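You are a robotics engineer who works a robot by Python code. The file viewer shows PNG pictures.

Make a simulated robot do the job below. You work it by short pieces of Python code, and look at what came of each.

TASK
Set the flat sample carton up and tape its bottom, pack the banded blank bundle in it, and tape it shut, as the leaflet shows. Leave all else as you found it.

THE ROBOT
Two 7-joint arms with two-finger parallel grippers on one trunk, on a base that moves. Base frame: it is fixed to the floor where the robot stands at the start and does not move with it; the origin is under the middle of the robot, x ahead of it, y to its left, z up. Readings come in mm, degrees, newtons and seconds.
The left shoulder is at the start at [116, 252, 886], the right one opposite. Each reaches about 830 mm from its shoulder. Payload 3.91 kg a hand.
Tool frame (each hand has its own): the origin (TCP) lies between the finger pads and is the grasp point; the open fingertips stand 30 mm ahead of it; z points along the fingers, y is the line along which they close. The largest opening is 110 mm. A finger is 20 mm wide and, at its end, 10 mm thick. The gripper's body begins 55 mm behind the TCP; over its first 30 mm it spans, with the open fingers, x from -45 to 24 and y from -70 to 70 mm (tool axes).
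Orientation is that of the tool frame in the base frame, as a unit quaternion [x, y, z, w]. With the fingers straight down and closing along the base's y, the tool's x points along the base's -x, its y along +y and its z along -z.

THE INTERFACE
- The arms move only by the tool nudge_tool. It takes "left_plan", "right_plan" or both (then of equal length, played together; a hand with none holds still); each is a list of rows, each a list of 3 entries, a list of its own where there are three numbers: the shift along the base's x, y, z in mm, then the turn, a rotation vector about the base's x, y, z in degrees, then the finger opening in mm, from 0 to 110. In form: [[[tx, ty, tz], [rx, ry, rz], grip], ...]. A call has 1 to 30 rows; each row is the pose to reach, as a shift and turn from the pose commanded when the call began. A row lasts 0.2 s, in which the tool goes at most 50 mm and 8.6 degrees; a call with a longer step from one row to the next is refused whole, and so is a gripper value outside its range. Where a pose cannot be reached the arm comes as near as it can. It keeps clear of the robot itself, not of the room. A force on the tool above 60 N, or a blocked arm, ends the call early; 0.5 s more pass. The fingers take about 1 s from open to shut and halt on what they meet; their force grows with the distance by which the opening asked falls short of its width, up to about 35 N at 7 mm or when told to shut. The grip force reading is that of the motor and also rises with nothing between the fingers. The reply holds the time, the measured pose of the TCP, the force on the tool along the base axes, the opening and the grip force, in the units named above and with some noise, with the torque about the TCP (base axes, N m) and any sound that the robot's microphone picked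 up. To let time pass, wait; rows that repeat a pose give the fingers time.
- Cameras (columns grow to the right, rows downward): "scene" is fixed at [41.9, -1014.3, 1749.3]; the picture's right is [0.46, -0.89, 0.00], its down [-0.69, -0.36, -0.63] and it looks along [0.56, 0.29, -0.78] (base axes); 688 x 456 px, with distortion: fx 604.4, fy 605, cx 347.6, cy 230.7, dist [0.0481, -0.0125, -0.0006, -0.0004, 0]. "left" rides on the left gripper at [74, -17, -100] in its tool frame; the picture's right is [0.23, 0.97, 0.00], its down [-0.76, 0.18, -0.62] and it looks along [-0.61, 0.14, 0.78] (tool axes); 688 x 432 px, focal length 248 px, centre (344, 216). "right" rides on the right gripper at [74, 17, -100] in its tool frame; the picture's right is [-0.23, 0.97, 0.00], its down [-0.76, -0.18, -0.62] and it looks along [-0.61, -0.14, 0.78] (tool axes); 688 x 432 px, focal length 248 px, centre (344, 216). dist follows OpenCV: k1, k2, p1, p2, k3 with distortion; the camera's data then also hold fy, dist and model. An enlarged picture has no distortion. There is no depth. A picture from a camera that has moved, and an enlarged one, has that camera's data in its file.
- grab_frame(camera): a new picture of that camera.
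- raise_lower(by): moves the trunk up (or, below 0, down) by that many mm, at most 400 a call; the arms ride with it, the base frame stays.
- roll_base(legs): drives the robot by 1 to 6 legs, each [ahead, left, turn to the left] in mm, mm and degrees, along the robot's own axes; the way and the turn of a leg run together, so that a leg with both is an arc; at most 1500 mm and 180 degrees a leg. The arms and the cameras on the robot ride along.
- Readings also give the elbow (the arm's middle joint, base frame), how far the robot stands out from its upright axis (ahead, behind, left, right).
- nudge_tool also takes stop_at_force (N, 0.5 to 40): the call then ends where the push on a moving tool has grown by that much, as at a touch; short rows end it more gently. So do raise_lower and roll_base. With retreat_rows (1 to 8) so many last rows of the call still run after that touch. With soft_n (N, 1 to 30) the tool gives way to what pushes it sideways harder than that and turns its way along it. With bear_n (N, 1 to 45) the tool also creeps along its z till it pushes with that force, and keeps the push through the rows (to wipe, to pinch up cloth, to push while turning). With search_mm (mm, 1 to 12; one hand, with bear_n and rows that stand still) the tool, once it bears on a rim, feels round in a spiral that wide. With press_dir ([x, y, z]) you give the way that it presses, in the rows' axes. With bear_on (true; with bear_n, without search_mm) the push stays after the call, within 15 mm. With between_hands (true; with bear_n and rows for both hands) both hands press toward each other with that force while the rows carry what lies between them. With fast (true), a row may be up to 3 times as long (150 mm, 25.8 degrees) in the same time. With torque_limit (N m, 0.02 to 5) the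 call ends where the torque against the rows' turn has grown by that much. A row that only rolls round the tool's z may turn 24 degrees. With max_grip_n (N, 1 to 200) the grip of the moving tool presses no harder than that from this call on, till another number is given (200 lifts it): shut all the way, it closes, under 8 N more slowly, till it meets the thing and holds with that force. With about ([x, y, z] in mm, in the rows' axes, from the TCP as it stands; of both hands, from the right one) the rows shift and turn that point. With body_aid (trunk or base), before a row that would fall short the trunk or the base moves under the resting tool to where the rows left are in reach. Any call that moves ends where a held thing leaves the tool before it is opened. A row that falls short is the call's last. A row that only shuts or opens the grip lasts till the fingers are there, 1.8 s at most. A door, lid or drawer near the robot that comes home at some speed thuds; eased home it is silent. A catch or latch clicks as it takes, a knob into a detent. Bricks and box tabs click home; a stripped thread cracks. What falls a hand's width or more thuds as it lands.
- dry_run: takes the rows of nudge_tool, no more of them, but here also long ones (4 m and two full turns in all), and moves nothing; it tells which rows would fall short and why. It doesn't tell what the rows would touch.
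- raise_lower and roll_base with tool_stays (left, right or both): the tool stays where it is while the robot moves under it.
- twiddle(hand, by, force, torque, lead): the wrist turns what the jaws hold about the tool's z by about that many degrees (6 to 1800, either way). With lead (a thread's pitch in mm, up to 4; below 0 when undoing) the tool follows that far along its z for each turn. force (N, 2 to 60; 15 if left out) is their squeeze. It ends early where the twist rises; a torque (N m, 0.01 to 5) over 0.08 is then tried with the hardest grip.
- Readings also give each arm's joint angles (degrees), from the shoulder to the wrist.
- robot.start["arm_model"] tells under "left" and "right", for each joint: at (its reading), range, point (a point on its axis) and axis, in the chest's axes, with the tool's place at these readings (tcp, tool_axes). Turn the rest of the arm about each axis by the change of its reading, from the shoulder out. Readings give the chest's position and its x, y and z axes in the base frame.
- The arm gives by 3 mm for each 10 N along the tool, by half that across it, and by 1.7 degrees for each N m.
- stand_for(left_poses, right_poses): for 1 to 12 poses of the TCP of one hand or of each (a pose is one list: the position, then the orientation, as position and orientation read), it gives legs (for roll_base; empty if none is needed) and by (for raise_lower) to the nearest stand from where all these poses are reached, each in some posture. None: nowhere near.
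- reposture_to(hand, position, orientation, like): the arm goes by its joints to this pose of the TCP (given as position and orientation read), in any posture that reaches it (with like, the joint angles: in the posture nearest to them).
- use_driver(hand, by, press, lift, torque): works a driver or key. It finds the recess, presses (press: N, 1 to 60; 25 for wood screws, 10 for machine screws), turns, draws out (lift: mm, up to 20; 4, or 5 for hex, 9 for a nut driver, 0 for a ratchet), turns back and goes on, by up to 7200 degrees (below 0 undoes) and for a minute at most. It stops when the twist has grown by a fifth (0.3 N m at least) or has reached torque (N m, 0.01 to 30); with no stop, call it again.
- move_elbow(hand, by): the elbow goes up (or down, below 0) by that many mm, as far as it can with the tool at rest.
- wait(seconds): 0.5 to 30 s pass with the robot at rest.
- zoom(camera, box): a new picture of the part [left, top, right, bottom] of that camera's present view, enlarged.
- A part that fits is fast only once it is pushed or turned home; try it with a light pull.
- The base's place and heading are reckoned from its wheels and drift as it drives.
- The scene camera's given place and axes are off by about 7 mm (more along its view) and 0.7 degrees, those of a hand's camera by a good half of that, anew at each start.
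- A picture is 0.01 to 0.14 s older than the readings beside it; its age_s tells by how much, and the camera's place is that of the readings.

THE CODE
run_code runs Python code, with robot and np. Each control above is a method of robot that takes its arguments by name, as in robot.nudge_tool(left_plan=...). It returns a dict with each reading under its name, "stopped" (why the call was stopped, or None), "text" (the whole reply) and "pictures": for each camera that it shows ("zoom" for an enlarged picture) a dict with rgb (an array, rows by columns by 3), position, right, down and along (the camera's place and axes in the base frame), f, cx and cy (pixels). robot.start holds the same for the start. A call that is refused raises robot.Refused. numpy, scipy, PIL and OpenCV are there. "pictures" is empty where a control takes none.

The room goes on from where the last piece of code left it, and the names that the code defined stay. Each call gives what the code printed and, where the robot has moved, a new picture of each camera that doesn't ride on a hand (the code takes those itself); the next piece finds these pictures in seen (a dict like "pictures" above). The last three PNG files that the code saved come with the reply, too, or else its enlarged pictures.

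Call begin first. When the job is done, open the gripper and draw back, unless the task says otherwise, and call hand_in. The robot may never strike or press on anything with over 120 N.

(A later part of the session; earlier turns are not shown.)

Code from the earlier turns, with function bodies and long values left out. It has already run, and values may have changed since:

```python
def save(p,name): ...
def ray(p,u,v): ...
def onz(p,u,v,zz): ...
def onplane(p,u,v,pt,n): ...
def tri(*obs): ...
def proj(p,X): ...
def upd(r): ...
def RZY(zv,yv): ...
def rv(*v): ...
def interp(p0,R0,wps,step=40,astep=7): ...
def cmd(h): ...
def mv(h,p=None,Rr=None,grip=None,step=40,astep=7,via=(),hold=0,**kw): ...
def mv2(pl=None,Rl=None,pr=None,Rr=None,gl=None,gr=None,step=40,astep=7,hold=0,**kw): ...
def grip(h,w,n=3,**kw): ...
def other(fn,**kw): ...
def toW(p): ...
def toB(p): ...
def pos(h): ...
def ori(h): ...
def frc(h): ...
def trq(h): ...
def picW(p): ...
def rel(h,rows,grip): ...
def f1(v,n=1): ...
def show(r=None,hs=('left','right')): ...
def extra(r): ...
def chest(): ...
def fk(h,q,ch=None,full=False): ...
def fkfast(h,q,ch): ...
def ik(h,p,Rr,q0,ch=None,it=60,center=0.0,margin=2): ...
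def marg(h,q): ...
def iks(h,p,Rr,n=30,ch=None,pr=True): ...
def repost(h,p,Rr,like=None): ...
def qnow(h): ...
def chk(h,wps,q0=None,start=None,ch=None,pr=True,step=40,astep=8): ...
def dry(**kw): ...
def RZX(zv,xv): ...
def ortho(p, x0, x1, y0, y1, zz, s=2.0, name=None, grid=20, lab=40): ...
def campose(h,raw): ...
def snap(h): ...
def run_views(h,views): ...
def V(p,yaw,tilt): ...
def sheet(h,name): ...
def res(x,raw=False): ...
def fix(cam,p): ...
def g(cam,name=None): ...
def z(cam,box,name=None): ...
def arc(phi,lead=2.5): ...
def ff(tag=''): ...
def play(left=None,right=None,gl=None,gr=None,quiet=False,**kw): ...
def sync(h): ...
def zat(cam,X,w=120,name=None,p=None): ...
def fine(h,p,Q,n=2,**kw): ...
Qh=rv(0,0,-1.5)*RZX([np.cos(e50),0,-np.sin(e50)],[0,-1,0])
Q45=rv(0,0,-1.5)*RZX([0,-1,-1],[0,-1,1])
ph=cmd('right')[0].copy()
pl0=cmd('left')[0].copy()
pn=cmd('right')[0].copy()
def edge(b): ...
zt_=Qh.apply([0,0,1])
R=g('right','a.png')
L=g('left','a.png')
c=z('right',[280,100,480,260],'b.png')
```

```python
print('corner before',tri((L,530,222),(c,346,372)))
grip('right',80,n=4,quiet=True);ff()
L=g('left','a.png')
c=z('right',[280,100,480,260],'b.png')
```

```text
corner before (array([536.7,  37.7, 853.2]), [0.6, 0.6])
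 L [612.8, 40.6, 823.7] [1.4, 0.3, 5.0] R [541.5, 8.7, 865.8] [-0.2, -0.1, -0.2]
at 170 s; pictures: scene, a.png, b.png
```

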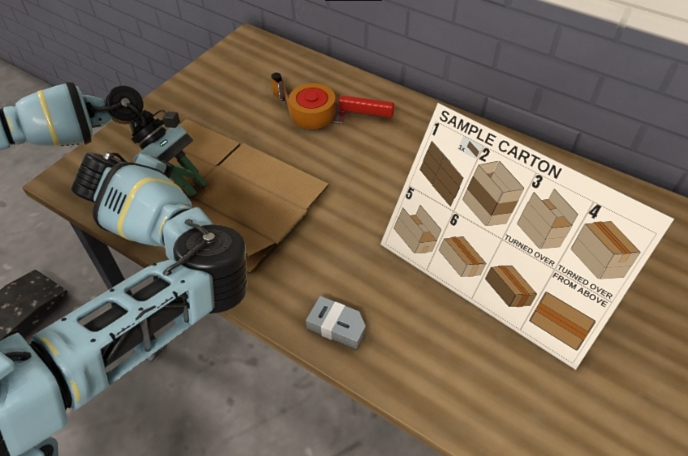

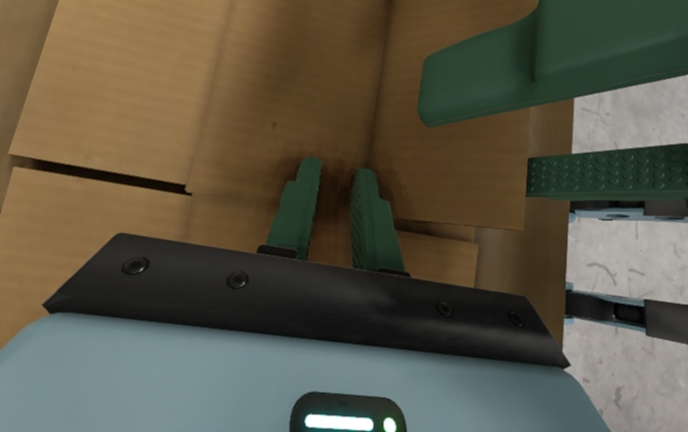

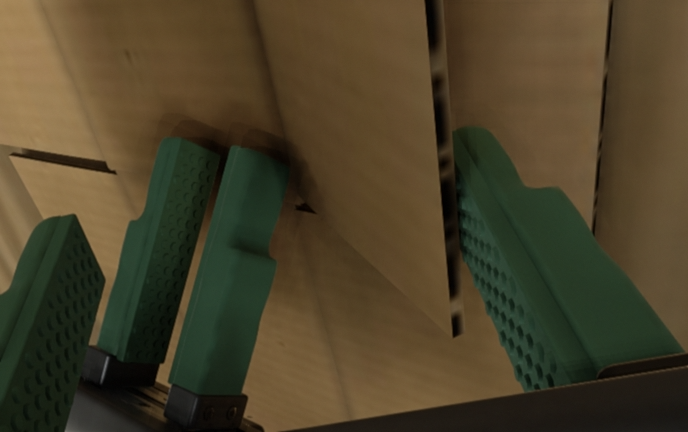

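```python
X=tri((L,524,230),(c,453,337));print(X)
print('hinge',tri((L,394,218),(c,316,212)))
print(np.degrees(np.arctan2(X[0][2]-786,597-X[0][0])))
show()
```

```text
(array([520.3,  37.7, 833.7]), [0.9, 0.9])
hinge (array([578.3,  36.3, 802.6]), [2.8, 2.8])
31.882179654257552
t 170.3 stopped: None baseW [-27.0, -3.1] -0.3 chestW [21.7, -2.0, 1146.5]
  left [612.8, 40.6, 823.7] z [-0.01, -0.71, -0.7] y [-1.0, 0.02, -0.0] F [1.4, 0.3, 5.0] T [-0.07, 0.02, 0.04] w 19.7 gf 0.1
    q [91.4, 15.2, -70.2, 48.6, -73.2, 64.1, -73.5] elb [342.0, 308.0, 1005.0]
  right [541.5, 8.7, 865.8] z [0.64, -0.01, -0.77] y [-0.77, 0.02, -0.64] F [-0.2, -0.1, -0.2] T [0.01, -0.03, -0.01] w 79.8 gf 0.4
    q [102.3, 11.1, -94.7, 94.2, 35.2, -82.3, 0.8] elb [357.0, -290.0, 1050.0]
at 170 s; pictures: none, as the robot has not moved
```

```python
mv('right',cmd('right')[0]+[0,0,-14],step=5,hold=2,quiet=True);ff()
L=g('left','a.png')
c=z('right',[280,100,480,260],'b.png')
```

```text
L [612.4, 42.3, 822.0] [1.0, 0.5, 5.3] R [544.6, 5.5, 849.6] [0.2, 0.8, 0.5]
at 171 s; pictures: scene, a.png, b.png
```

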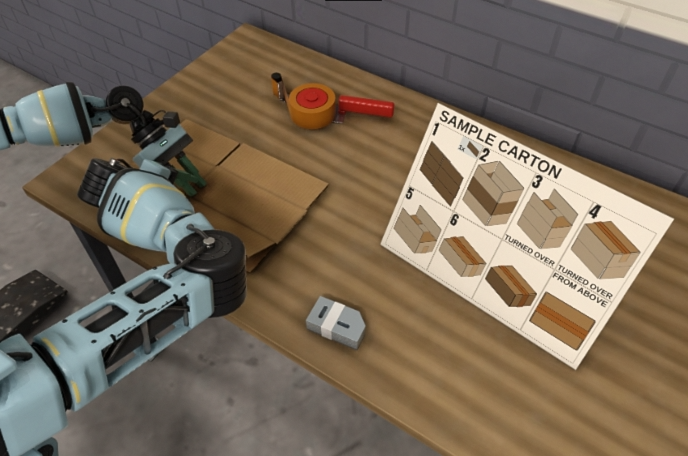

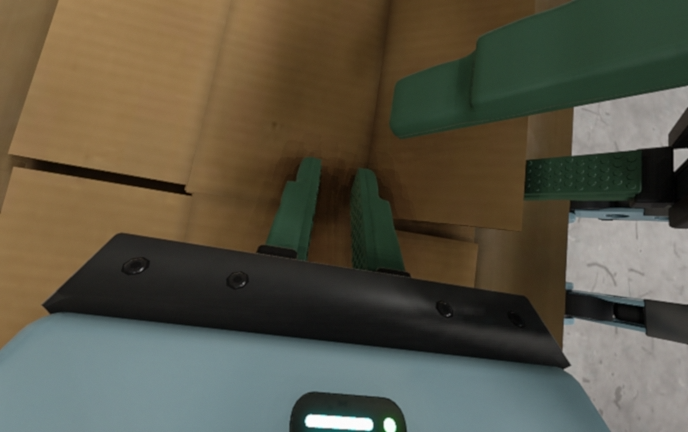

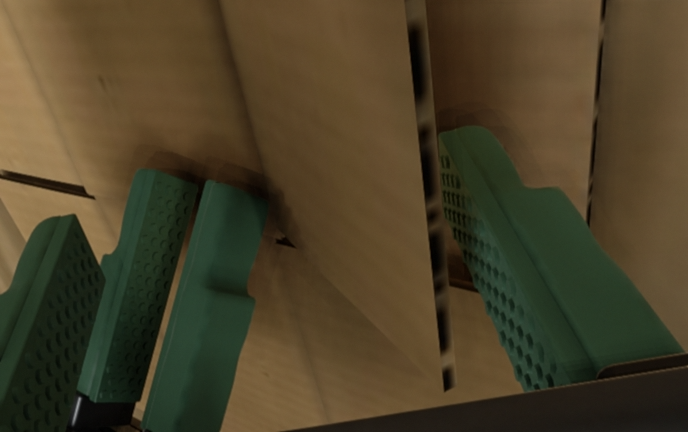

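```python
pl1=cmd('left')[0].copy()
mv('left',pl1+[32,0,0],via=[(pl1+[0,0,10],Q45),(pl1+[32,0,10],Q45)],step=5,hold=1,quiet=True);ff()
Yc=rv(0,0,1.4)
def flapR(b): 
    b=np.radians(b); return Yc*RZX([np.cos(b),0,-np.sin(b)],[0,-1,0])
H0=np.array([599.,-110,786])
def flapP(b,r=66,H=None):
    b=np.radians(b); return (H0 if H is None else H)+Yc.apply([-r*np.cos(b),0,r*np.sin(b)])
sync('right')
mv('right',[548,-110,848],flapR(50),step=15,quiet=True);ff()
mv('right',flapP(50),flapR(50),grip=56,step=4,hold=2,quiet=True);ff()
for w in (40,25,12): grip('right',w,2,quiet=True);ff(w)
grip('right',0,3)
R=g('right','a.png')
```

```text
L [645.4, 40.6, 821.2] [-0.4, 0.8, 5.1] R [544.2, 5.6, 849.8] [-0.6, -0.2, -0.3] 
 L [645.4, 40.5, 821.1] [0.3, 2.0, 4.9] R [545.8, -107.8, 848.5] [0.5, 0.7, 1.1] 
 L [645.5, 39.9, 821.0] [0.4, 0.3, 4.0] R [557.0, -110.2, 837.3] [-1.4, 0.4, -0.6] 
40 L [645.7, 40.1, 821.0] [1.9, 1.1, 4.5] R [557.1, -109.8, 836.4] [-1.6, -1.4, -0.1] 
25 L [645.8, 40.1, 821.0] [2.6, -0.0, 5.2] R [557.1, -109.6, 836.4] [-2.6, -1.7, -0.9] 
12 L [645.9, 40.1, 821.1] [2.9, 0.5, 3.8] R [557.1, -109.5, 836.3] [-2.6, -1.6, -1.7] 
t 180.6 stopped: None baseW [-27.0, -3.1] -0.3 chestW [21.9, -2.2, 1146.2]
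  right [557.5, -109.7, 838.6] z [0.66, 0.01, -0.75] y [-0.75, -0.02, -0.66] F [0.9, 0.8, 2.7] T [-0.05, -0.38, 0.04] w 2.8 gf 35.0
    q [100.9, 30.0, -97.0, 103.1, 31.0, -71.4, -4.8] elb [328.0, -395.0, 1050.0]
at 181 s; pictures: scene, a.png
```

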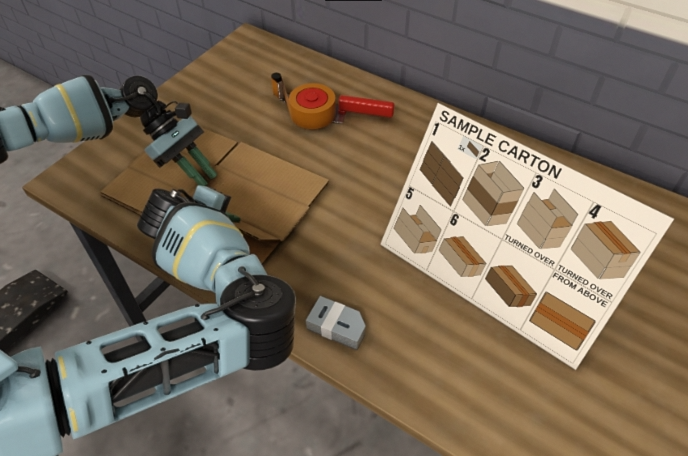

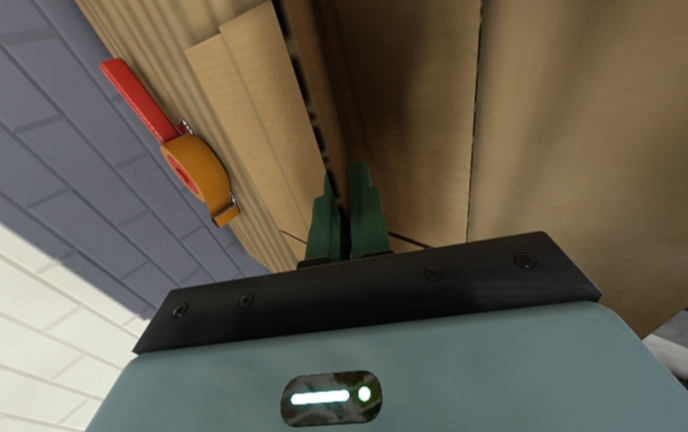

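```python
H0=np.array([599.,-110,788.5])
for b in (52,60,70,80):
    mv('right',flapP(b),flapR(b),step=5,astep=4,hold=1,quiet=True);ff(b);print(f1(trq('right'),2))
# left: press on bottom long flap
zl=np.array([0.55,-0.25,-0.8]);zl/=np.linalg.norm(zl)
for xv in ([0,1,0],[0,-1,0],[1,0,0]):
    Q=RZX(zl,xv);p=np.array([535,8,783])-zl*30+[0,0,6]
    print(xv);chk('left',[([600,120,920],Q45),([480,100,900],Q),(p,Q)])
```

```text
52 L [645.2, 39.8, 821.4] [0.2, 0.4, 6.1] R [559.4, -108.2, 840.7] [2.6, 1.3, 0.7] 
[-0.23, -0.48, -0.01]
60 L [643.9, 39.8, 821.1] [0.4, 0.1, 5.9] R [565.1, -109.4, 845.0] [0.8, 0.1, 2.5] 
[-0.15, -0.49, 0.02]
70 L [644.1, 40.0, 821.1] [-0.0, -0.6, 6.9] R [575.7, -110.5, 850.1] [0.8, 1.0, 2.0] 
[-0.15, -0.48, 0.14]
80 L [643.9, 39.9, 821.1] [0.5, -0.2, 5.7] R [587.5, -108.3, 854.3] [-0.6, -0.1, 1.4] 
[-0.24, -0.16, 0.14]
[0, 1, 0]
   left [600.0, 120.0, 920.0] q [97.0, 30.0, -69.0, 66.0, -70.0, 71.0, -65.0] err 0.0 0.0 elb [327.0, 392.0, 1048.0] worst 0.0 minmarg 37
   left [480.0, 100.0, 900.0] q [72.0, 34.0, -55.0, 122.0, -145.0, 86.0, 153.0] err 0.0 0.0 elb [259.0, 414.0, 948.0] worst 0.0 minmarg 19
   left [519.0, 15.0, 813.0] q [69.0, 19.0, -62.0, 101.0, -157.0, 76.0, 151.0] err 0.0 0.0 elb [269.0, 329.0, 909.0] worst 0.0 minmarg 7
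[0, -1, 0]
   left [600.0, 120.0, 920.0] q [97.0, 30.0, -69.0, 66.0, -70.0, 71.0, -65.0] err 0.0 0.0 elb [327.0, 392.0, 1048.0] worst 0.0 minmarg 37
   left [480.0, 100.0, 900.0] q [101.0, 41.0, -89.0, 122.0, -137.0, 70.0, -7.0] err 0.0 0.0 elb [299.0, 446.0, 1066.0] worst 0.0 minmarg 22
   left [519.0, 15.0, 813.0] q [95.0, 24.0, -94.0, 101.0, -146.0, 63.0, -4.0] err 0.0 0.0 elb [333.0, 356.0, 1019.0] worst 0.0 minmarg 18
[1, 0, 0]
   left [600.0, 120.0, 920.0] q [97.0, 30.0, -69.0, 66.0, -70.0, 71.0, -65.0] err 0.0 0.0 elb [327.0, 392.0, 1048.0] worst 0.0 minmarg 37
   left [480.0, 100.0, 900.0] q [91.0, 41.0, -78.0, 122.0, -139.0, 75.0, 87.0] err 0.0 0.0 elb [288.0, 443.0, 1028.0] worst 0.0 minmarg 22
   left [519.0, 15.0, 813.0] q [89.0, 24.0, -86.0, 101.0, -148.0, 66.0, 90.0] err 0.0 0.0 elb [320.0, 356.0, 992.0] worst 0.0 minmarg 16
at 184 s; pictures: scene
```

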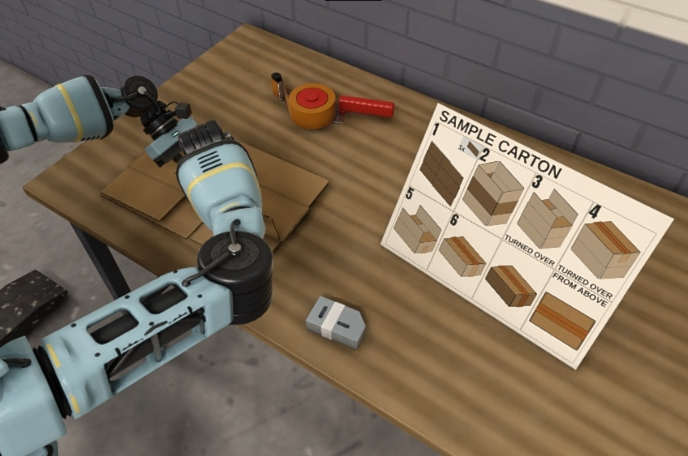

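```python
zl=np.array([0.6,-0.1,-0.79]);zl/=np.linalg.norm(zl)
QL=RZX(zl,[0,-1,0]); pL=np.array([545,5,783])-zl*30+[0,0,6]
wps=[([645,110,900],Q45),([520,130,920],RZX([.4,-.4,-.8],[0,-1,0])),([480,60,890],QL),(pL+[-15,0,25],QL)]
q,w,m=chk('left',wps+[(pL,QL)])
if w<3:
    mv('left',*wps[-1],via=wps[:-1],grip=0,step=30,hold=1)
    L=g('left','a.png')
```

```text
left [645.0, 110.0, 900.0] q [99.0, 19.0, -68.0, 43.0, -69.0, 75.0, -77.0] err 0.0 0.0 elb [352.0, 329.0, 1053.0] worst 0.0 minmarg 32
   left [520.0, 130.0, 920.0] q [102.0, 47.0, -82.0, 112.0, -114.0, 57.0, -28.0] err 0.0 0.0 elb [282.0, 471.0, 1078.0] worst 0.0 minmarg 32
   left [480.0, 60.0, 890.0] q [103.0, 29.0, -93.0, 118.0, -143.0, 82.0, 1.0] err 0.0 0.0 elb [335.0, 385.0, 1064.0] worst 0.0 minmarg 21
   left [512.0, 8.0, 838.0] q [102.0, 19.0, -99.0, 103.0, -145.0, 75.0, 3.0] err 0.0 0.0 elb [352.0, 326.0, 1049.0] worst 0.0 minmarg 19
   left [527.0, 8.0, 813.0] q [100.0, 17.0, -101.0, 97.0, -146.0, 70.0, 3.0] err 0.0 0.0 elb [351.0, 319.0, 1042.0] worst 0.0 minmarg 18
t 187.8 stopped: None baseW [-27.0, -3.0] -0.3 chestW [21.4, -3.1, 1147.7]
  left [515.0, 7.1, 839.4] z [0.6, -0.1, -0.79] y [-0.79, 0.0, -0.61] F [0.4, -1.0, -0.6] T [-0.01, 0.03, 0.0] w 0.0 gf 26.5
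    q [96.0, 18.7, -92.1, 102.0, -148.2, 77.5, -2.0] elb [345.0, 328.0, 1022.0]
at 188 s; pictures: scene, a.png
```

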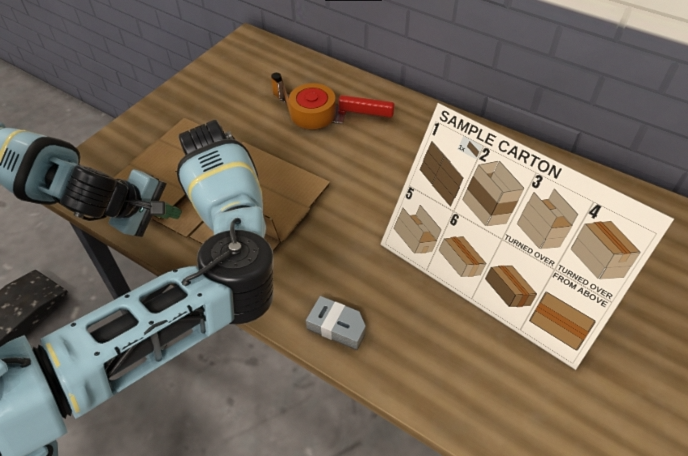

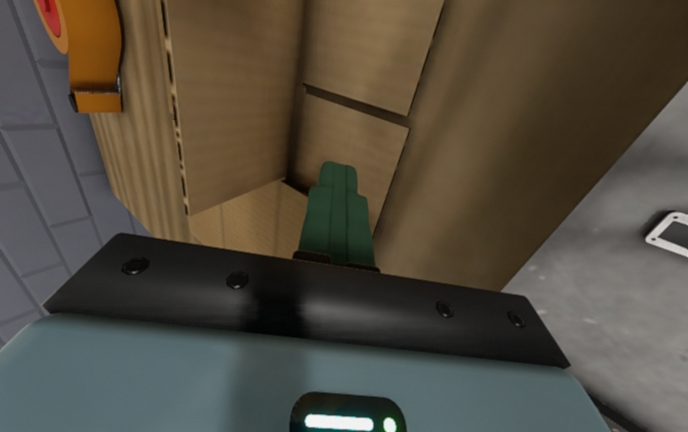

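```python
mv('left',pL+[0,0,6],QL,step=10,quiet=True)
r=mv('left',pL+[0,0,-8],QL,step=1.5,stop_at_force=3,quiet=True);ff()
mv('left',pos('left')+[0,0,-3],QL,step=1.5,hold=2,quiet=True);ff()
pr0=cmd('right')[0].copy();RS=169.
def circ(phi,p0=1.5):
    a,b=np.radians(phi),np.radians(p0)
    return pr0+Yc.apply([0,RS*(np.cos(b)-np.cos(a)),RS*(np.sin(a)-np.sin(b))])
for phi in (4,8,14,20,28,36):
    mv('right',circ(phi),flapR(80),step=6,hold=1,quiet=True);ff(phi);print(f1(trq('right'),2))
    if np.linalg.norm(frc('right'))>10: break
L=g('left','a.png')
```

```text
L [529.9, 6.4, 814.6] [-0.4, -0.1, 0.2] R [587.7, -108.0, 852.6] [-0.1, 0.2, 0.1] stopped in row 8 (left hand): the force on the tool changed by as much as was asked; the commanded pose now lies on the row's line, as far along as the tool got
 L [528.1, 7.1, 813.6] [-0.2, 0.1, 3.9] R [587.7, -107.8, 852.8] [-0.7, 1.6, 0.7] 
4 L [528.1, 7.0, 813.4] [-0.1, 0.3, 3.6] R [587.4, -107.8, 859.9] [0.6, 1.4, -2.1] 
[-0.21, -0.15, -0.02]
8 L [528.1, 7.0, 813.4] [-0.1, 0.4, 3.9] R [588.0, -106.0, 871.0] [-0.3, 0.4, -0.9] 
[-0.25, -0.18, 0.0]
14 L [528.2, 6.8, 813.6] [-0.1, 0.1, 4.6] R [587.8, -104.3, 890.5] [0.1, 1.7, -2.1] 
[-0.19, -0.12, -0.04]
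20 L [528.2, 6.6, 813.7] [-0.4, 0.3, 5.4] R [587.9, -99.5, 907.0] [0.7, -1.3, -0.6] 
[-0.43, -0.17, 0.04]
28 L [528.1, 7.1, 813.6] [0.6, 1.7, 4.1] R [588.0, -88.4, 929.1] [-1.0, -2.2, -0.4] 
[-0.66, -0.2, 0.05]
36 L [528.1, 7.3, 813.2] [-0.3, 2.2, 3.8] R [588.1, -78.0, 946.8] [0.9, -1.7, -0.5] 
[-0.72, -0.3, 0.03]
at 198 s; pictures: scene, a.png
```

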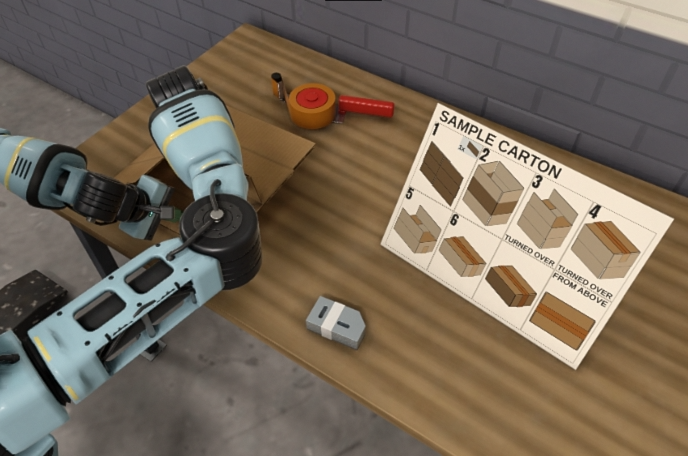

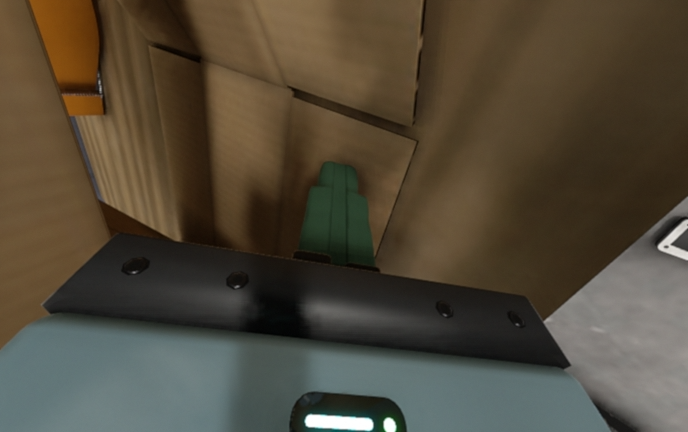

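```python
for phi in (44,52,60,68,75):
    mv('right',circ(phi),flapR(80),step=6,hold=1,quiet=True);ff(phi);print(f1(trq('right'),2))
    if np.linalg.norm(frc('right'))>10: break
L=g('left','a.png');R=g('right','b.png')
```

```text
44 L [528.1, 7.3, 813.6] [-0.5, 0.4, 5.3] R [587.3, -62.5, 966.8] [0.4, 0.0, -2.5] 
[-0.42, -0.25, -0.01]
52 L [528.1, 7.3, 813.6] [-0.6, 0.5, 4.8] R [586.6, -45.3, 982.9] [0.6, 0.6, -3.4] 
[-0.37, -0.23, -0.07]
60 L [528.1, 7.3, 813.4] [0.3, 0.7, 4.0] R [586.9, -25.5, 996.7] [-0.5, -0.7, -0.2] 
[-0.66, -0.13, -0.04]
68 L [528.1, 7.3, 813.3] [0.6, 0.9, 4.0] R [585.2, -4.5, 1006.0] [-0.4, -1.9, 0.4] 
[-0.72, -0.1, -0.01]
75 L [528.2, 7.4, 813.1] [-0.3, 0.1, 4.0] R [585.6, 16.6, 1011.8] [-0.7, -1.7, 0.6] 
[-0.75, -0.21, -0.04]
at 204 s; pictures: scene, a.png, b.png
```

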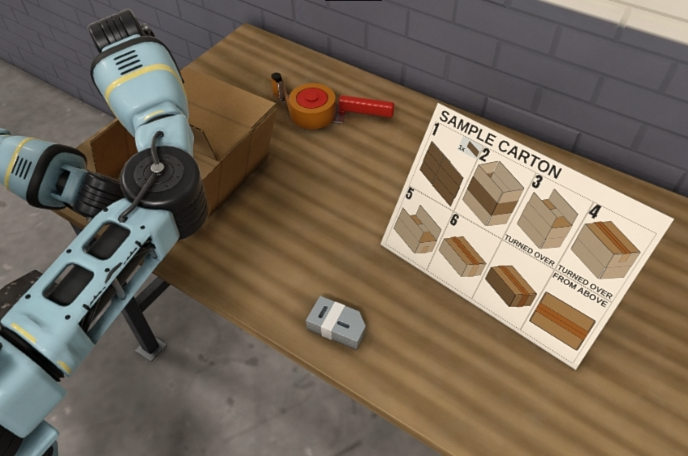

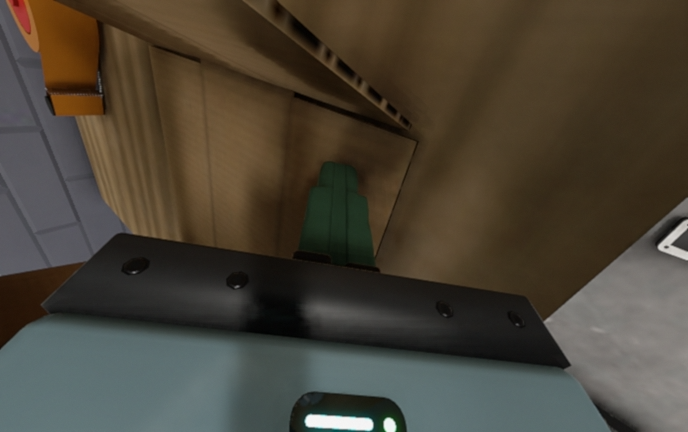

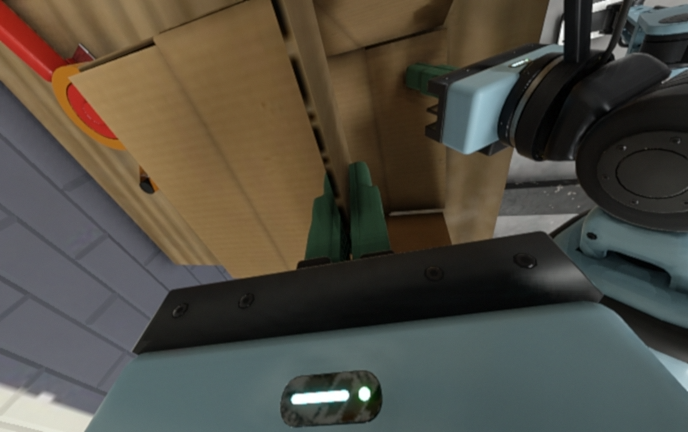

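```python
pl1=cmd('left')[0].copy()
mv('left',pl1+[0,0,14],step=4,hold=1,quiet=True);ff()
mv('left',pl1+[0,62,14],step=8,hold=1,quiet=True);ff()
mv('left',pl1+[0,62,-1.5],step=4,hold=1,quiet=True);ff()
for phi in (82,90,97,104,109):
    mv('right',circ(phi),flapR(80),step=6,hold=1,quiet=True);ff(phi);print(f1(trq('right'),2))
    if np.linalg.norm(frc('right'))>10: break
L=g('left','a.png');R=g('right','b.png')
```

```text
L [531.2, 7.5, 824.7] [-0.6, 0.4, 0.3] R [585.9, 16.1, 1012.4] [-0.2, -0.3, -0.7] 
 L [530.7, 64.3, 829.2] [1.4, -5.8, 7.1] R [585.3, 18.7, 1008.8] [-0.2, 6.8, -7.9] 
 L [530.9, 66.0, 819.6] [0.8, -6.3, 16.5] R [585.3, 19.6, 1007.8] [0.4, 6.4, -8.2] 
82 L [531.0, 66.1, 817.5] [1.7, -3.3, 12.8] R [583.6, 38.1, 1015.0] [-0.3, 3.5, -8.1] 
[0.44, -0.11, -0.16]
90 L [531.2, 66.9, 814.9] [2.5, -1.7, 9.1] R [584.3, 58.4, 1016.8] [-0.9, -0.2, -4.7] 
[-0.05, -0.08, -0.05]
97 L [531.1, 67.4, 815.3] [3.3, -1.7, 7.1] R [582.8, 78.3, 1018.8] [-2.9, -2.0, 2.1] 
[-0.8, -0.07, -0.07]
  >> right hand out of reach, approached as far as the arm can: row 4 (row 4: the arm would meet the robot's body; short by 5.0 mm and 0.0 degrees)
104 L [530.8, 69.4, 814.2] [3.1, 0.0, 6.9] R [579.7, 95.7, 1016.0] [-2.8, -2.3, 3.3] 
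[-0.84, -0.09, 0.01]
  >> right hand out of reach, approached as far as the arm can: row 1 (row 1: the arm would meet the robot's body; short by 5.0 mm and 0.0 degrees)
109 L [530.8, 69.4, 814.2] [3.1, -1.1, 5.3] R [579.7, 95.5, 1016.0] [-2.7, -2.1, 2.8] 
[-0.83, -0.08, 0.03]
at 213 s; pictures: scene, a.png, b.png
```

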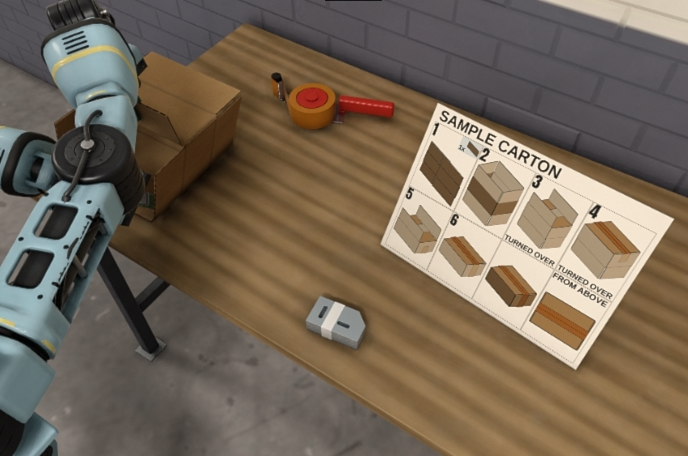

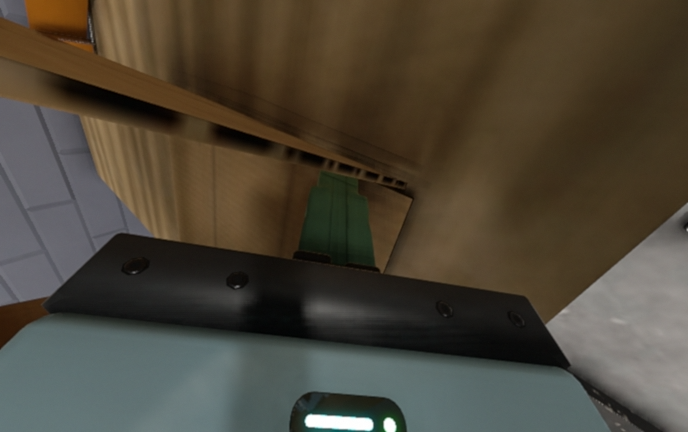

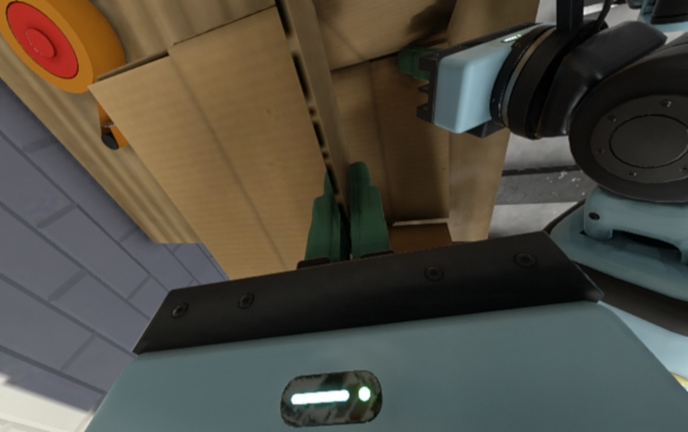

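```python
print('bottom corner',onz(L,412,199,782), onz(L,385,272,782))
# right short flap near edge lies in plane x~511
for uv in ((405,186),(300,158),(150,118),(0,75)): print(onplane(L,*uv,[511,0,0],[1,0,0]))
print('top far right corner',onz(R,90,85,953), 'hinge right',onz(R,172,48,953))
print(onz(R,447,218,782),onz(R,394,221,782))
show()
```

```text
bottom corner [505.8  58.7 782. ] [503.  111.4 782. ]
[511.   52.5 785.3]
[511.   24.8 866.7]
[511.   16.2 892. ]
[511.   12.8 901.4]
top far right corner [772.1  16.6 953. ] hinge right [689.4   9.7 953. ]
[497.2 302.3 782. ] [583.1 304.5 782. ]
t 213.0 stopped: None baseW [-27.0, -3.1] -0.3 chestW [20.1, -2.2, 1150.7]
  left [530.8, 69.4, 814.2] z [0.61, -0.1, -0.78] y [-0.79, 0.0, -0.62] F [3.1, -1.1, 5.3] T [0.03, -0.18, -0.03] w 0.0 gf 26.9
    q [93.0, 27.7, -92.7, 102.8, -151.0, 69.7, -5.2] elb [322.0, 379.0, 1020.0]
  right [579.7, 95.5, 1016.0] z [0.18, -0.02, -0.98] y [-0.98, -0.02, -0.18] F [-2.7, -2.1, 2.8] T [-0.83, -0.08, 0.03] w 2.9 gf 35.3
    q [120.7, -15.3, -84.0, 40.7, 79.8, -91.3, -35.9] elb [349.0, -138.0, 1168.0]
  >> right hand out of reach, approached as far as the arm can: row 1 (row 1: the arm would meet the robot's body; short by 5.0 mm and 0.0 degrees)
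at 213 s; pictures: none, as the robot has not moved
```

```python
sync('right');sync('left')
p=pos('right');pl1=pos('left')
mv('right',p+[3,-22,-9],flapR(80),step=6,quiet=True);ff()
mv('right',p+[3,-40,-20],flapR(80),step=6,hold=1,quiet=True);ff()
mv('left',pl1+[0,0,12],QL,step=4,hold=1,quiet=True);ff()
mv2(pl=pl1+[0,-30,12],pr=p+[3,-130,-18],step=10,quiet=True);ff()
mv2(pl=pl1+[0,-90,12],pr=p+[3,-190,-20],step=10,hold=1,quiet=True);ff()
L=g('left','a.png');R=g('right','b.png')
```

```text
L [530.7, 69.6, 814.4] [3.7, -0.7, 7.2] R [582.6, 73.2, 1009.1] [-2.5, -3.2, 3.3] 
 L [530.7, 69.7, 814.4] [3.0, -0.8, 5.8] R [583.1, 55.9, 998.1] [-3.8, -2.4, 3.3] 
 L [531.2, 68.8, 822.2] [0.4, 1.3, 0.0] R [585.2, 56.5, 997.4] [-0.2, -2.3, 2.1] 
 L [530.2, 35.4, 824.8] [0.2, -5.1, 4.1] R [585.8, -31.7, 995.1] [-0.1, 5.4, -5.8] 
 L [529.4, -23.9, 823.4] [-0.6, -3.5, 2.7] R [585.8, -93.4, 993.6] [0.3, 2.8, -3.7]
at 221 s; pictures: scene, a.png, b.png
```

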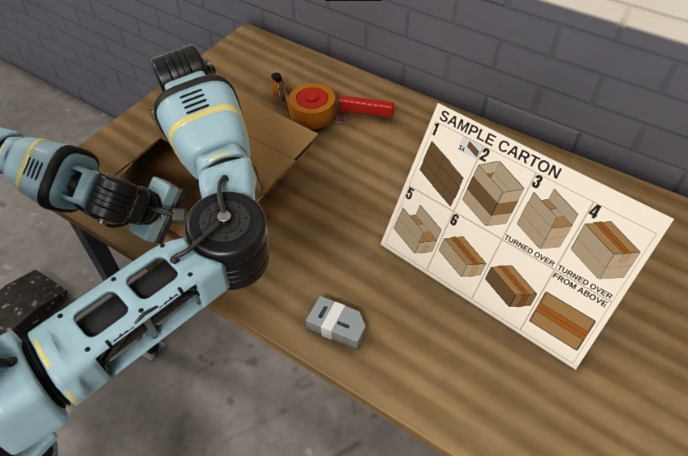

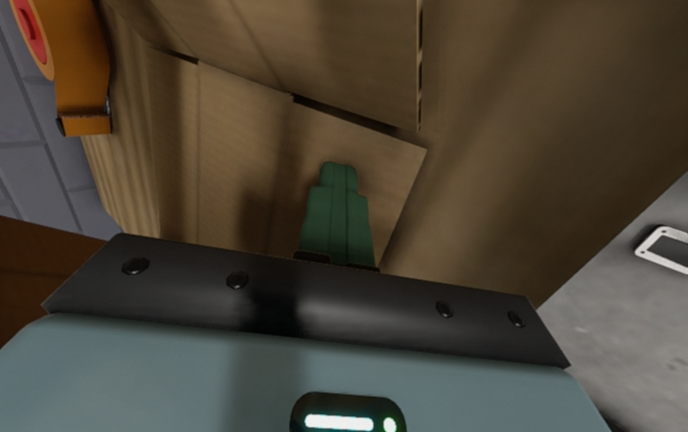

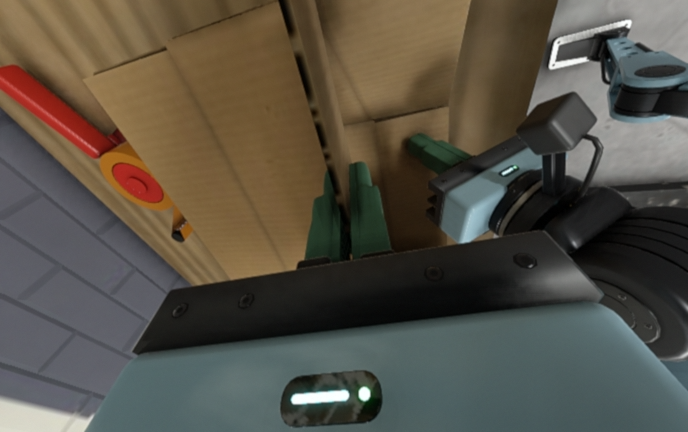

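```python
X,e_=tri((L,427,149),(R,449,105));print(X,e_)
X2,e_=tri((L,293,96),(R,375,121));print(X2,e_)
hz=pos('right')+66*ori('right').apply([0,0,1]);print('hinge',hz)
print(onz(R,167,40,hz[2]+1),onz(R,85,79,hz[2]+1))
```

```text
[508.  -59.6 784.7] [0.8, 0.8]
[590.6 -61.  798.3] [0.3, 0.3]
hinge [597.1 -91.1 928.6]
[ 689.4 -179.2  929.6] [ 768.6 -172.5  929.6]
at 221 s; pictures: none, as the robot has not moved
```

```python
pl1=cmd('left')[0].copy()
mv('left',pl1+[0,-12,8],QL,step=4,hold=1,quiet=True);ff()
mv('left',pl1+[-10,-12,35],QL,step=8,hold=1,quiet=True);ff();print(trq('right'))
L=g('left','a.png');R=g('right','b.png')
```

```text
L [529.4, -35.5, 829.0] [-0.9, 0.2, 0.1] R [585.3, -93.0, 996.2] [-0.5, -0.6, 0.6] 
 L [520.8, -35.4, 856.8] [-0.7, 0.2, 0.0] R [585.3, -92.8, 996.1] [-0.3, -1.3, -1.0] 
[-0.2 -0.1 -0.1]
at 223 s; pictures: scene, a.png, b.png
```

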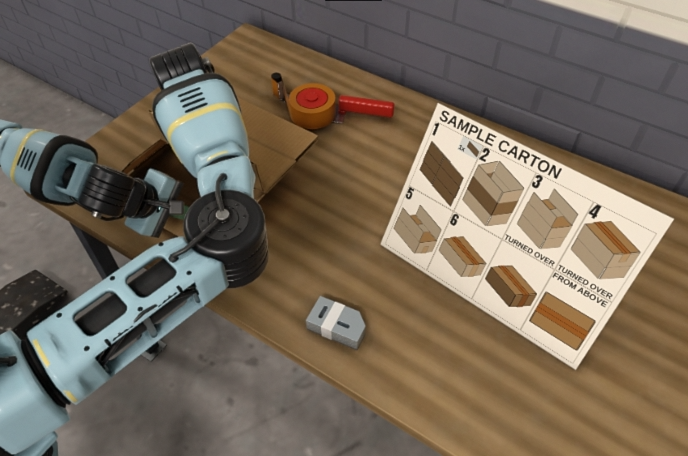

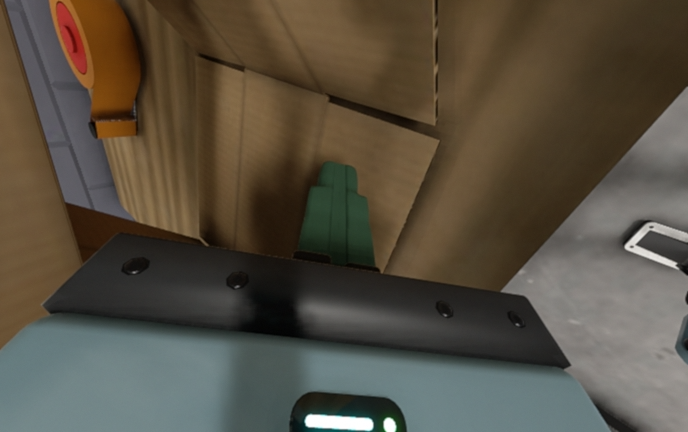

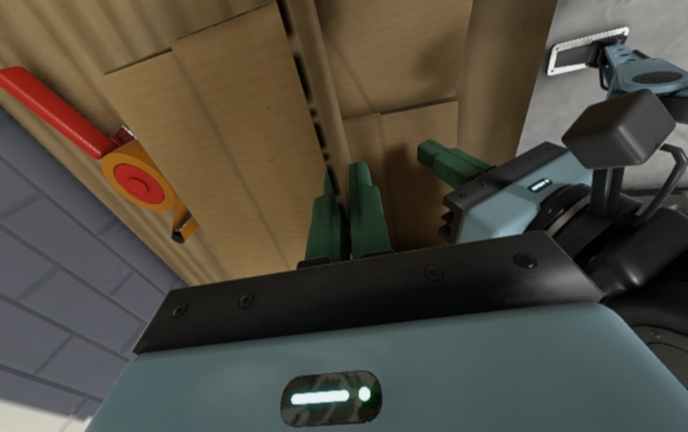

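```python
X,e_=tri((L,439,142),(R,458,100));print(X,e_)
X2,e_=tri((L,329,97),(R,381,114));print(X2,e_)
print('far bottom corner',onz(L,197,56,783),onz(L,244,70,785))
hz=pos('right')+66*ori('right').apply([0,0,1]);print('hinge',hz)
print(onz(R,172,42,hz[2]+1),onz(R,104,75,hz[2]+1))
```

```text
[501.  -71.  794.3] [0.7, 0.7]
[583.2 -71.5 796.5] [1.0, 1.0]
far bottom corner [766.6 -62.3 783. ] [688.9 -66.6 785. ]
hinge [596.4 -91.5 931.1]
[ 687.8 -178.6  932.1] [ 751.8 -172.3  932.1]
at 223 s; pictures: none, as the robot has not moved
```

```python
p=cmd('right')[0].copy()
mv2(pr=p+[0,-30,-12],pl=[520,-24,840],step=8,hold=1,quiet=True);ff()
r=mv('left',[522,-24,805],QL,step=2,stop_at_force=4,quiet=True);ff()
mv('left',pos('left')+[0,0,-4],QL,step=1.5,hold=2,quiet=True);ff()
L=g('left');R=g('right')
pr0=cmd('right')[0].copy()
hz=pos('right')+66*ori('right').apply([0,0,1]);print('hinge',hz)
ph0=np.degrees(np.arcsin((hz[2]-782)/169));print(ph0)
for phi in (60,70,80,90,98,106,114):
    mv('right',circ(phi,ph0),flapR(80),step=6,hold=1,quiet=True);ff(phi);print(f1(trq('right'),2))
    if np.linalg.norm(frc('right'))>10: break
L=g('left','a.png');R=g('right','b.png')
```

```text
L [519.0, -25.6, 836.5] [0.2, -3.1, 2.3] R [585.5, -123.5, 981.1] [-1.0, 2.0, -2.5] 
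 L [520.2, -26.8, 824.5] [0.7, -3.2, 2.1] R [585.4, -119.9, 980.2] [-2.4, 1.8, -2.0] stopped in row 10 (left hand): the force on the tool changed by as much as was asked; the commanded pose now lies on the row's line, as far along as the tool got
 L [520.5, -26.1, 820.9] [2.0, -1.8, 4.8] R [585.3, -119.6, 980.1] [-0.7, 3.5, -2.4] 
hinge [ 596.2 -117.1  915.1]
51.93670355788598
60 L [520.1, -25.6, 820.7] [3.2, -0.9, 4.6] R [584.8, -102.1, 993.7] [-2.8, -0.3, -1.6] 
[-0.36, 0.05, -0.07]
70 L [519.1, -24.6, 818.4] [1.2, 0.4, 2.3] R [583.0, -76.1, 1007.5] [-2.3, -2.2, 1.8] 
[-0.81, -0.11, -0.09]
80 L [519.4, -25.6, 820.2] [-0.2, -0.4, -0.3] R [583.0, -46.8, 1013.7] [-0.0, -0.9, -1.0] 
[-0.29, -0.15, -0.09]
90 L [519.5, -25.4, 819.8] [0.2, 0.5, 1.2] R [581.7, -16.6, 1015.2] [0.1, -1.4, -1.4] 
[-0.29, -0.16, -0.03]
98 L [519.1, -25.2, 820.3] [-0.0, 2.1, -0.2] R [581.9, 4.0, 1015.2] [-2.0, -2.7, 4.2] 
[-0.78, -0.12, -0.09]
106 L [518.9, -25.5, 820.6] [0.0, 1.0, -0.1] R [581.4, 27.7, 1014.3] [-1.5, -4.0, 7.3] 
[-0.78, -0.17, 0.07]
!! off right 11.6 1.7
114 L [517.1, -25.0, 818.3] [-0.2, 2.6, -0.5] R [578.6, 50.1, 1016.8] [-2.7, -4.6, 28.2] 
[-0.54, -0.3, 0.07]
at 237 s; pictures: scene, a.png, b.png
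```

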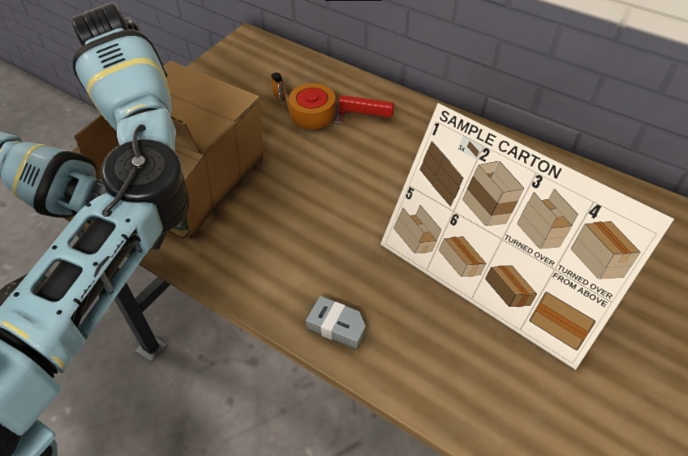

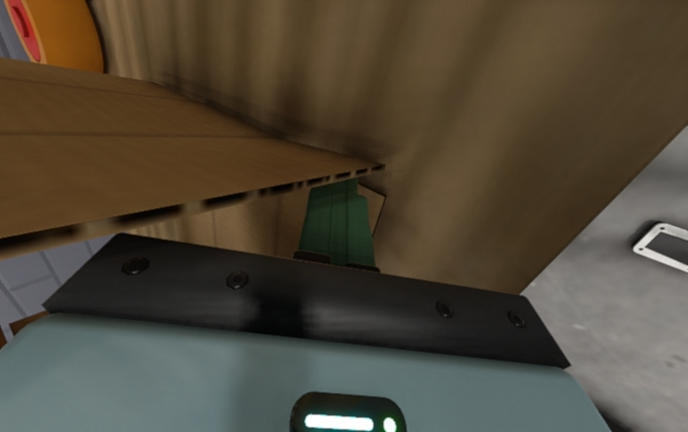

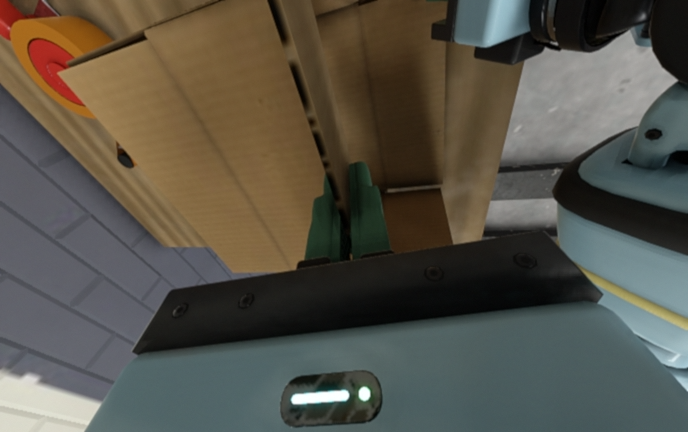

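```python
mv('right',cmd('right')[0]+[0,0,10],step=4,hold=1,quiet=True);ff();print(trq('right'))
L=g('left','a.png');R=g('right','b.png')
print(onz(L,386,197,782))
hz=pos('right')+66*ori('right').apply([0,0,1]);print('hinge',hz)
print(onz(R,145,31,hz[2]+1),onz(R,60,71,hz[2]+1),onz(R,442,186,782))
```

```text
L [518.9, -25.0, 819.2] [0.4, 3.5, -0.3] R [579.5, 50.2, 1017.4] [-1.9, -2.2, 8.4] 
[-0.4 -0.2  0. ]
[509.6 -25.8 782. ]
hinge [590.7  52.2 952.4]
[695.2 -43.2 953.4] [778.1 -36.7 953.4] [499.3 209.9 782. ]
at 238 s; pictures: scene, a.png, b.png
```

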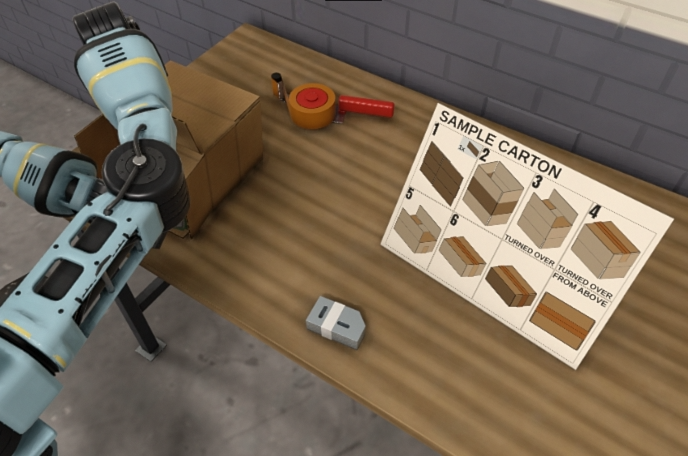

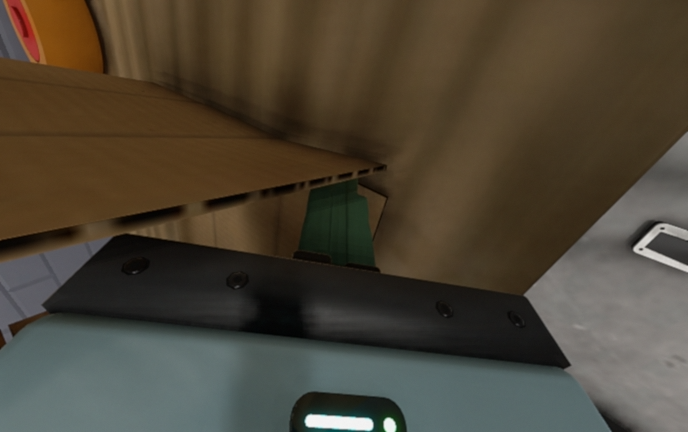

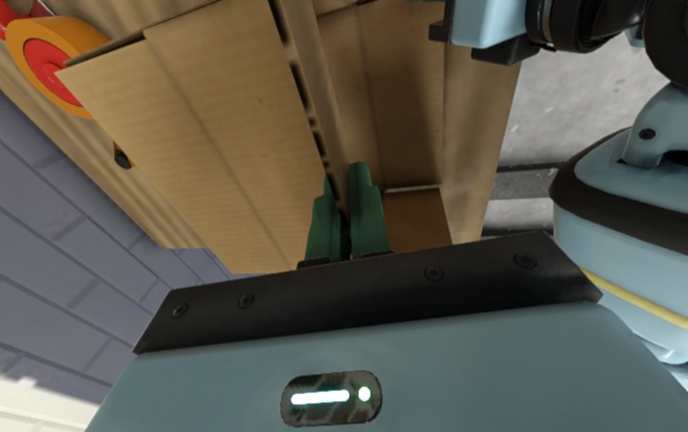

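```python
sync('left');pl1=pos('left')
mv('left',[522,55,823],QL,step=8,hold=1,quiet=True);ff()
mv('left',[524,55,816],QL,step=3,hold=1,quiet=True);ff()
for i in range(6):
    if frc('left')[2]>7: break
    mv('left',cmd('left')[0]+[0,0,-2],QL,step=2,hold=1,quiet=True);ff()
pl2=cmd('left')[0].copy();pr2=cmd('right')[0].copy()
mv('right',pr2+[0,0,3],step=2,hold=1,quiet=True);ff()
pr2=cmd('right')[0].copy()
for phi in (90,98,106,114):
    a_,b_=np.radians(phi),np.radians(81)
    mv2(pl=pl2+[2*(phi-81)/33,-169*(np.cos(b_)-np.cos(a_)),0],pr=pr2+[0,0,169*(np.sin(a_)-np.sin(b_))],step=5,hold=1,quiet=True);ff(phi);print(f1(trq('right'),2))
    L=g('left','a.png')
    if np.linalg.norm(frc('right'))>12: break
R=g('right','b.png')
```

```text
L [523.6, 56.1, 822.1] [-0.6, -0.2, 0.5] R [579.6, 50.1, 1017.4] [-1.2, -2.2, 8.5] 
 L [524.8, 56.3, 816.6] [-0.8, -0.6, -0.9] R [579.6, 50.1, 1017.4] [-1.6, -1.4, 8.6] 
 L [525.4, 53.9, 815.1] [0.9, 0.6, 0.2] R [579.6, 50.1, 1017.4] [-1.7, -2.1, 8.5] 
 L [525.0, 55.2, 813.8] [0.2, -0.4, 1.3] R [579.6, 50.1, 1017.4] [-1.2, -1.6, 8.2] 
 L [525.1, 56.2, 812.0] [-3.1, 1.8, 6.4] R [579.4, 50.3, 1017.4] [-0.9, -0.7, 9.3] 
 L [525.1, 56.1, 811.6] [-3.0, 1.9, 9.7] R [579.4, 50.3, 1017.4] [-0.2, -0.9, 7.9] 
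 L [525.1, 56.1, 811.5] [-4.3, 2.4, 8.8] R [579.6, 50.4, 1017.4] [-0.5, -1.7, 2.5] 
90 L [526.4, 32.9, 811.8] [-1.4, 7.1, 10.7] R [580.0, 51.0, 1019.1] [0.3, -1.1, 3.6] 
[-0.15, -0.28, 0.16]
98 L [526.4, 8.1, 811.4] [-1.8, 6.0, 9.9] R [580.4, 53.6, 1017.2] [2.6, 0.5, 4.3] 
[-0.11, -0.31, 0.15]
106 L [526.9, -15.0, 811.3] [-1.0, 6.4, 12.5] R [580.9, 50.7, 1013.4] [2.5, 0.1, 4.0] 
[0.03, -0.36, 0.19]
114 L [527.3, -37.7, 810.2] [0.5, 6.5, 12.4] R [579.7, 54.3, 1005.2] [-0.5, 1.9, 7.0] 
[-0.02, -0.27, 0.12]
at 251 s; pictures: scene, a.png, b.png
```

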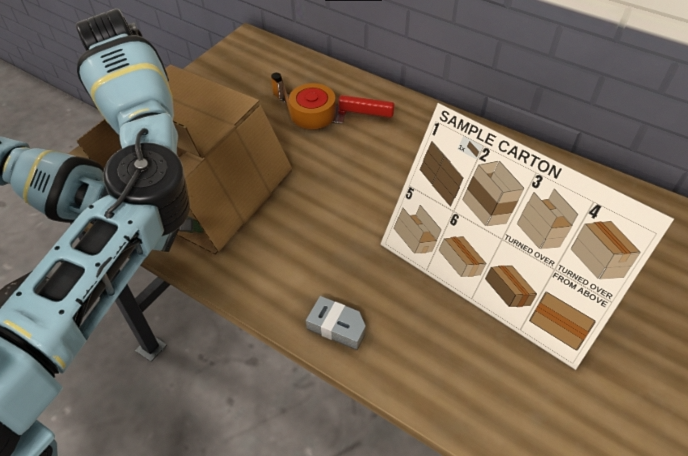

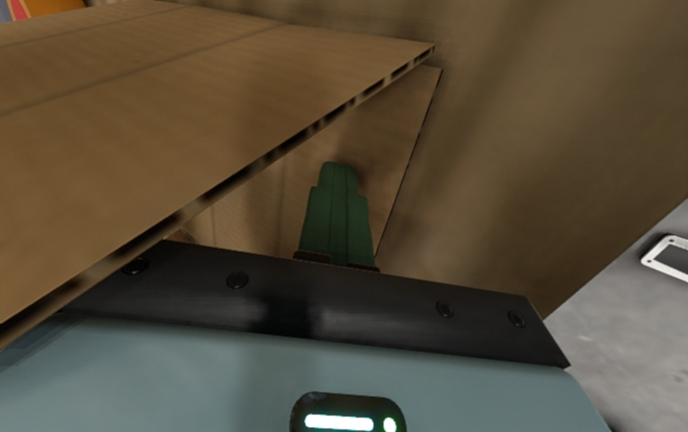

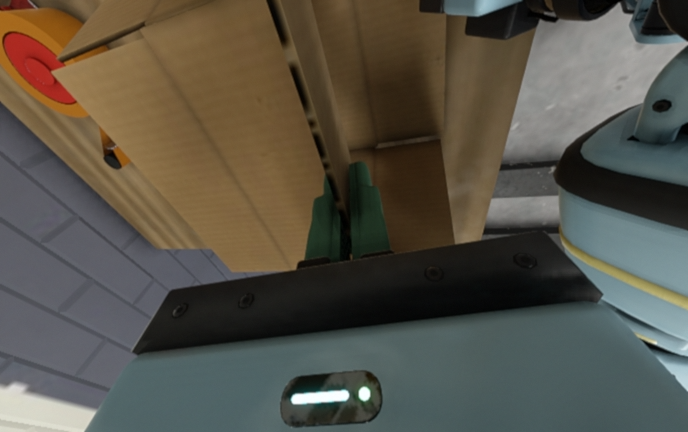

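```python
print(onz(L,441,69,782),onz(R,440,140,782))
pr0=cmd('right')[0].copy()+[0,0,2]
for phi in (106,98,90):
    mv('right',circ(phi,114),flapR(80),step=6,hold=1,quiet=True);ff(phi);print(f1(trq('right'),2))
mv('left',cmd('left')[0]+[0,0,25],QL,step=5,hold=1,quiet=True);ff()
mv('right',cmd('right')[0]+[0,0,8],step=4,hold=3,quiet=True);ff()
L=g('left','a.png');R=g('right','b.png')
```

```text
[ 513.9 -106.2  782. ] [507.9 134.1 782. ]
106 L [527.3, -38.1, 810.2] [-1.9, 5.3, 13.1] R [580.4, 29.1, 1013.4] [1.5, -0.7, -0.2] 
[0.09, -0.27, 0.23]
98 L [526.5, -39.1, 811.7] [-1.2, 4.5, 12.3] R [581.3, 4.0, 1018.2] [1.6, -1.9, -1.9] 
[0.03, -0.24, 0.21]
90 L [528.0, -39.9, 811.5] [-1.5, 2.9, 12.2] R [579.9, -18.8, 1019.7] [2.2, -1.0, -5.0] 
[0.12, -0.23, 0.12]
 L [527.3, -39.6, 832.0] [0.2, 0.5, 0.4] R [581.3, -18.2, 1019.8] [0.4, 0.9, 1.3] 
 L [527.4, -39.6, 831.6] [-0.1, -0.2, -0.7] R [582.7, -17.5, 1028.8] [0.1, 0.8, -0.3]
at 257 s; pictures: scene, a.png, b.png
```

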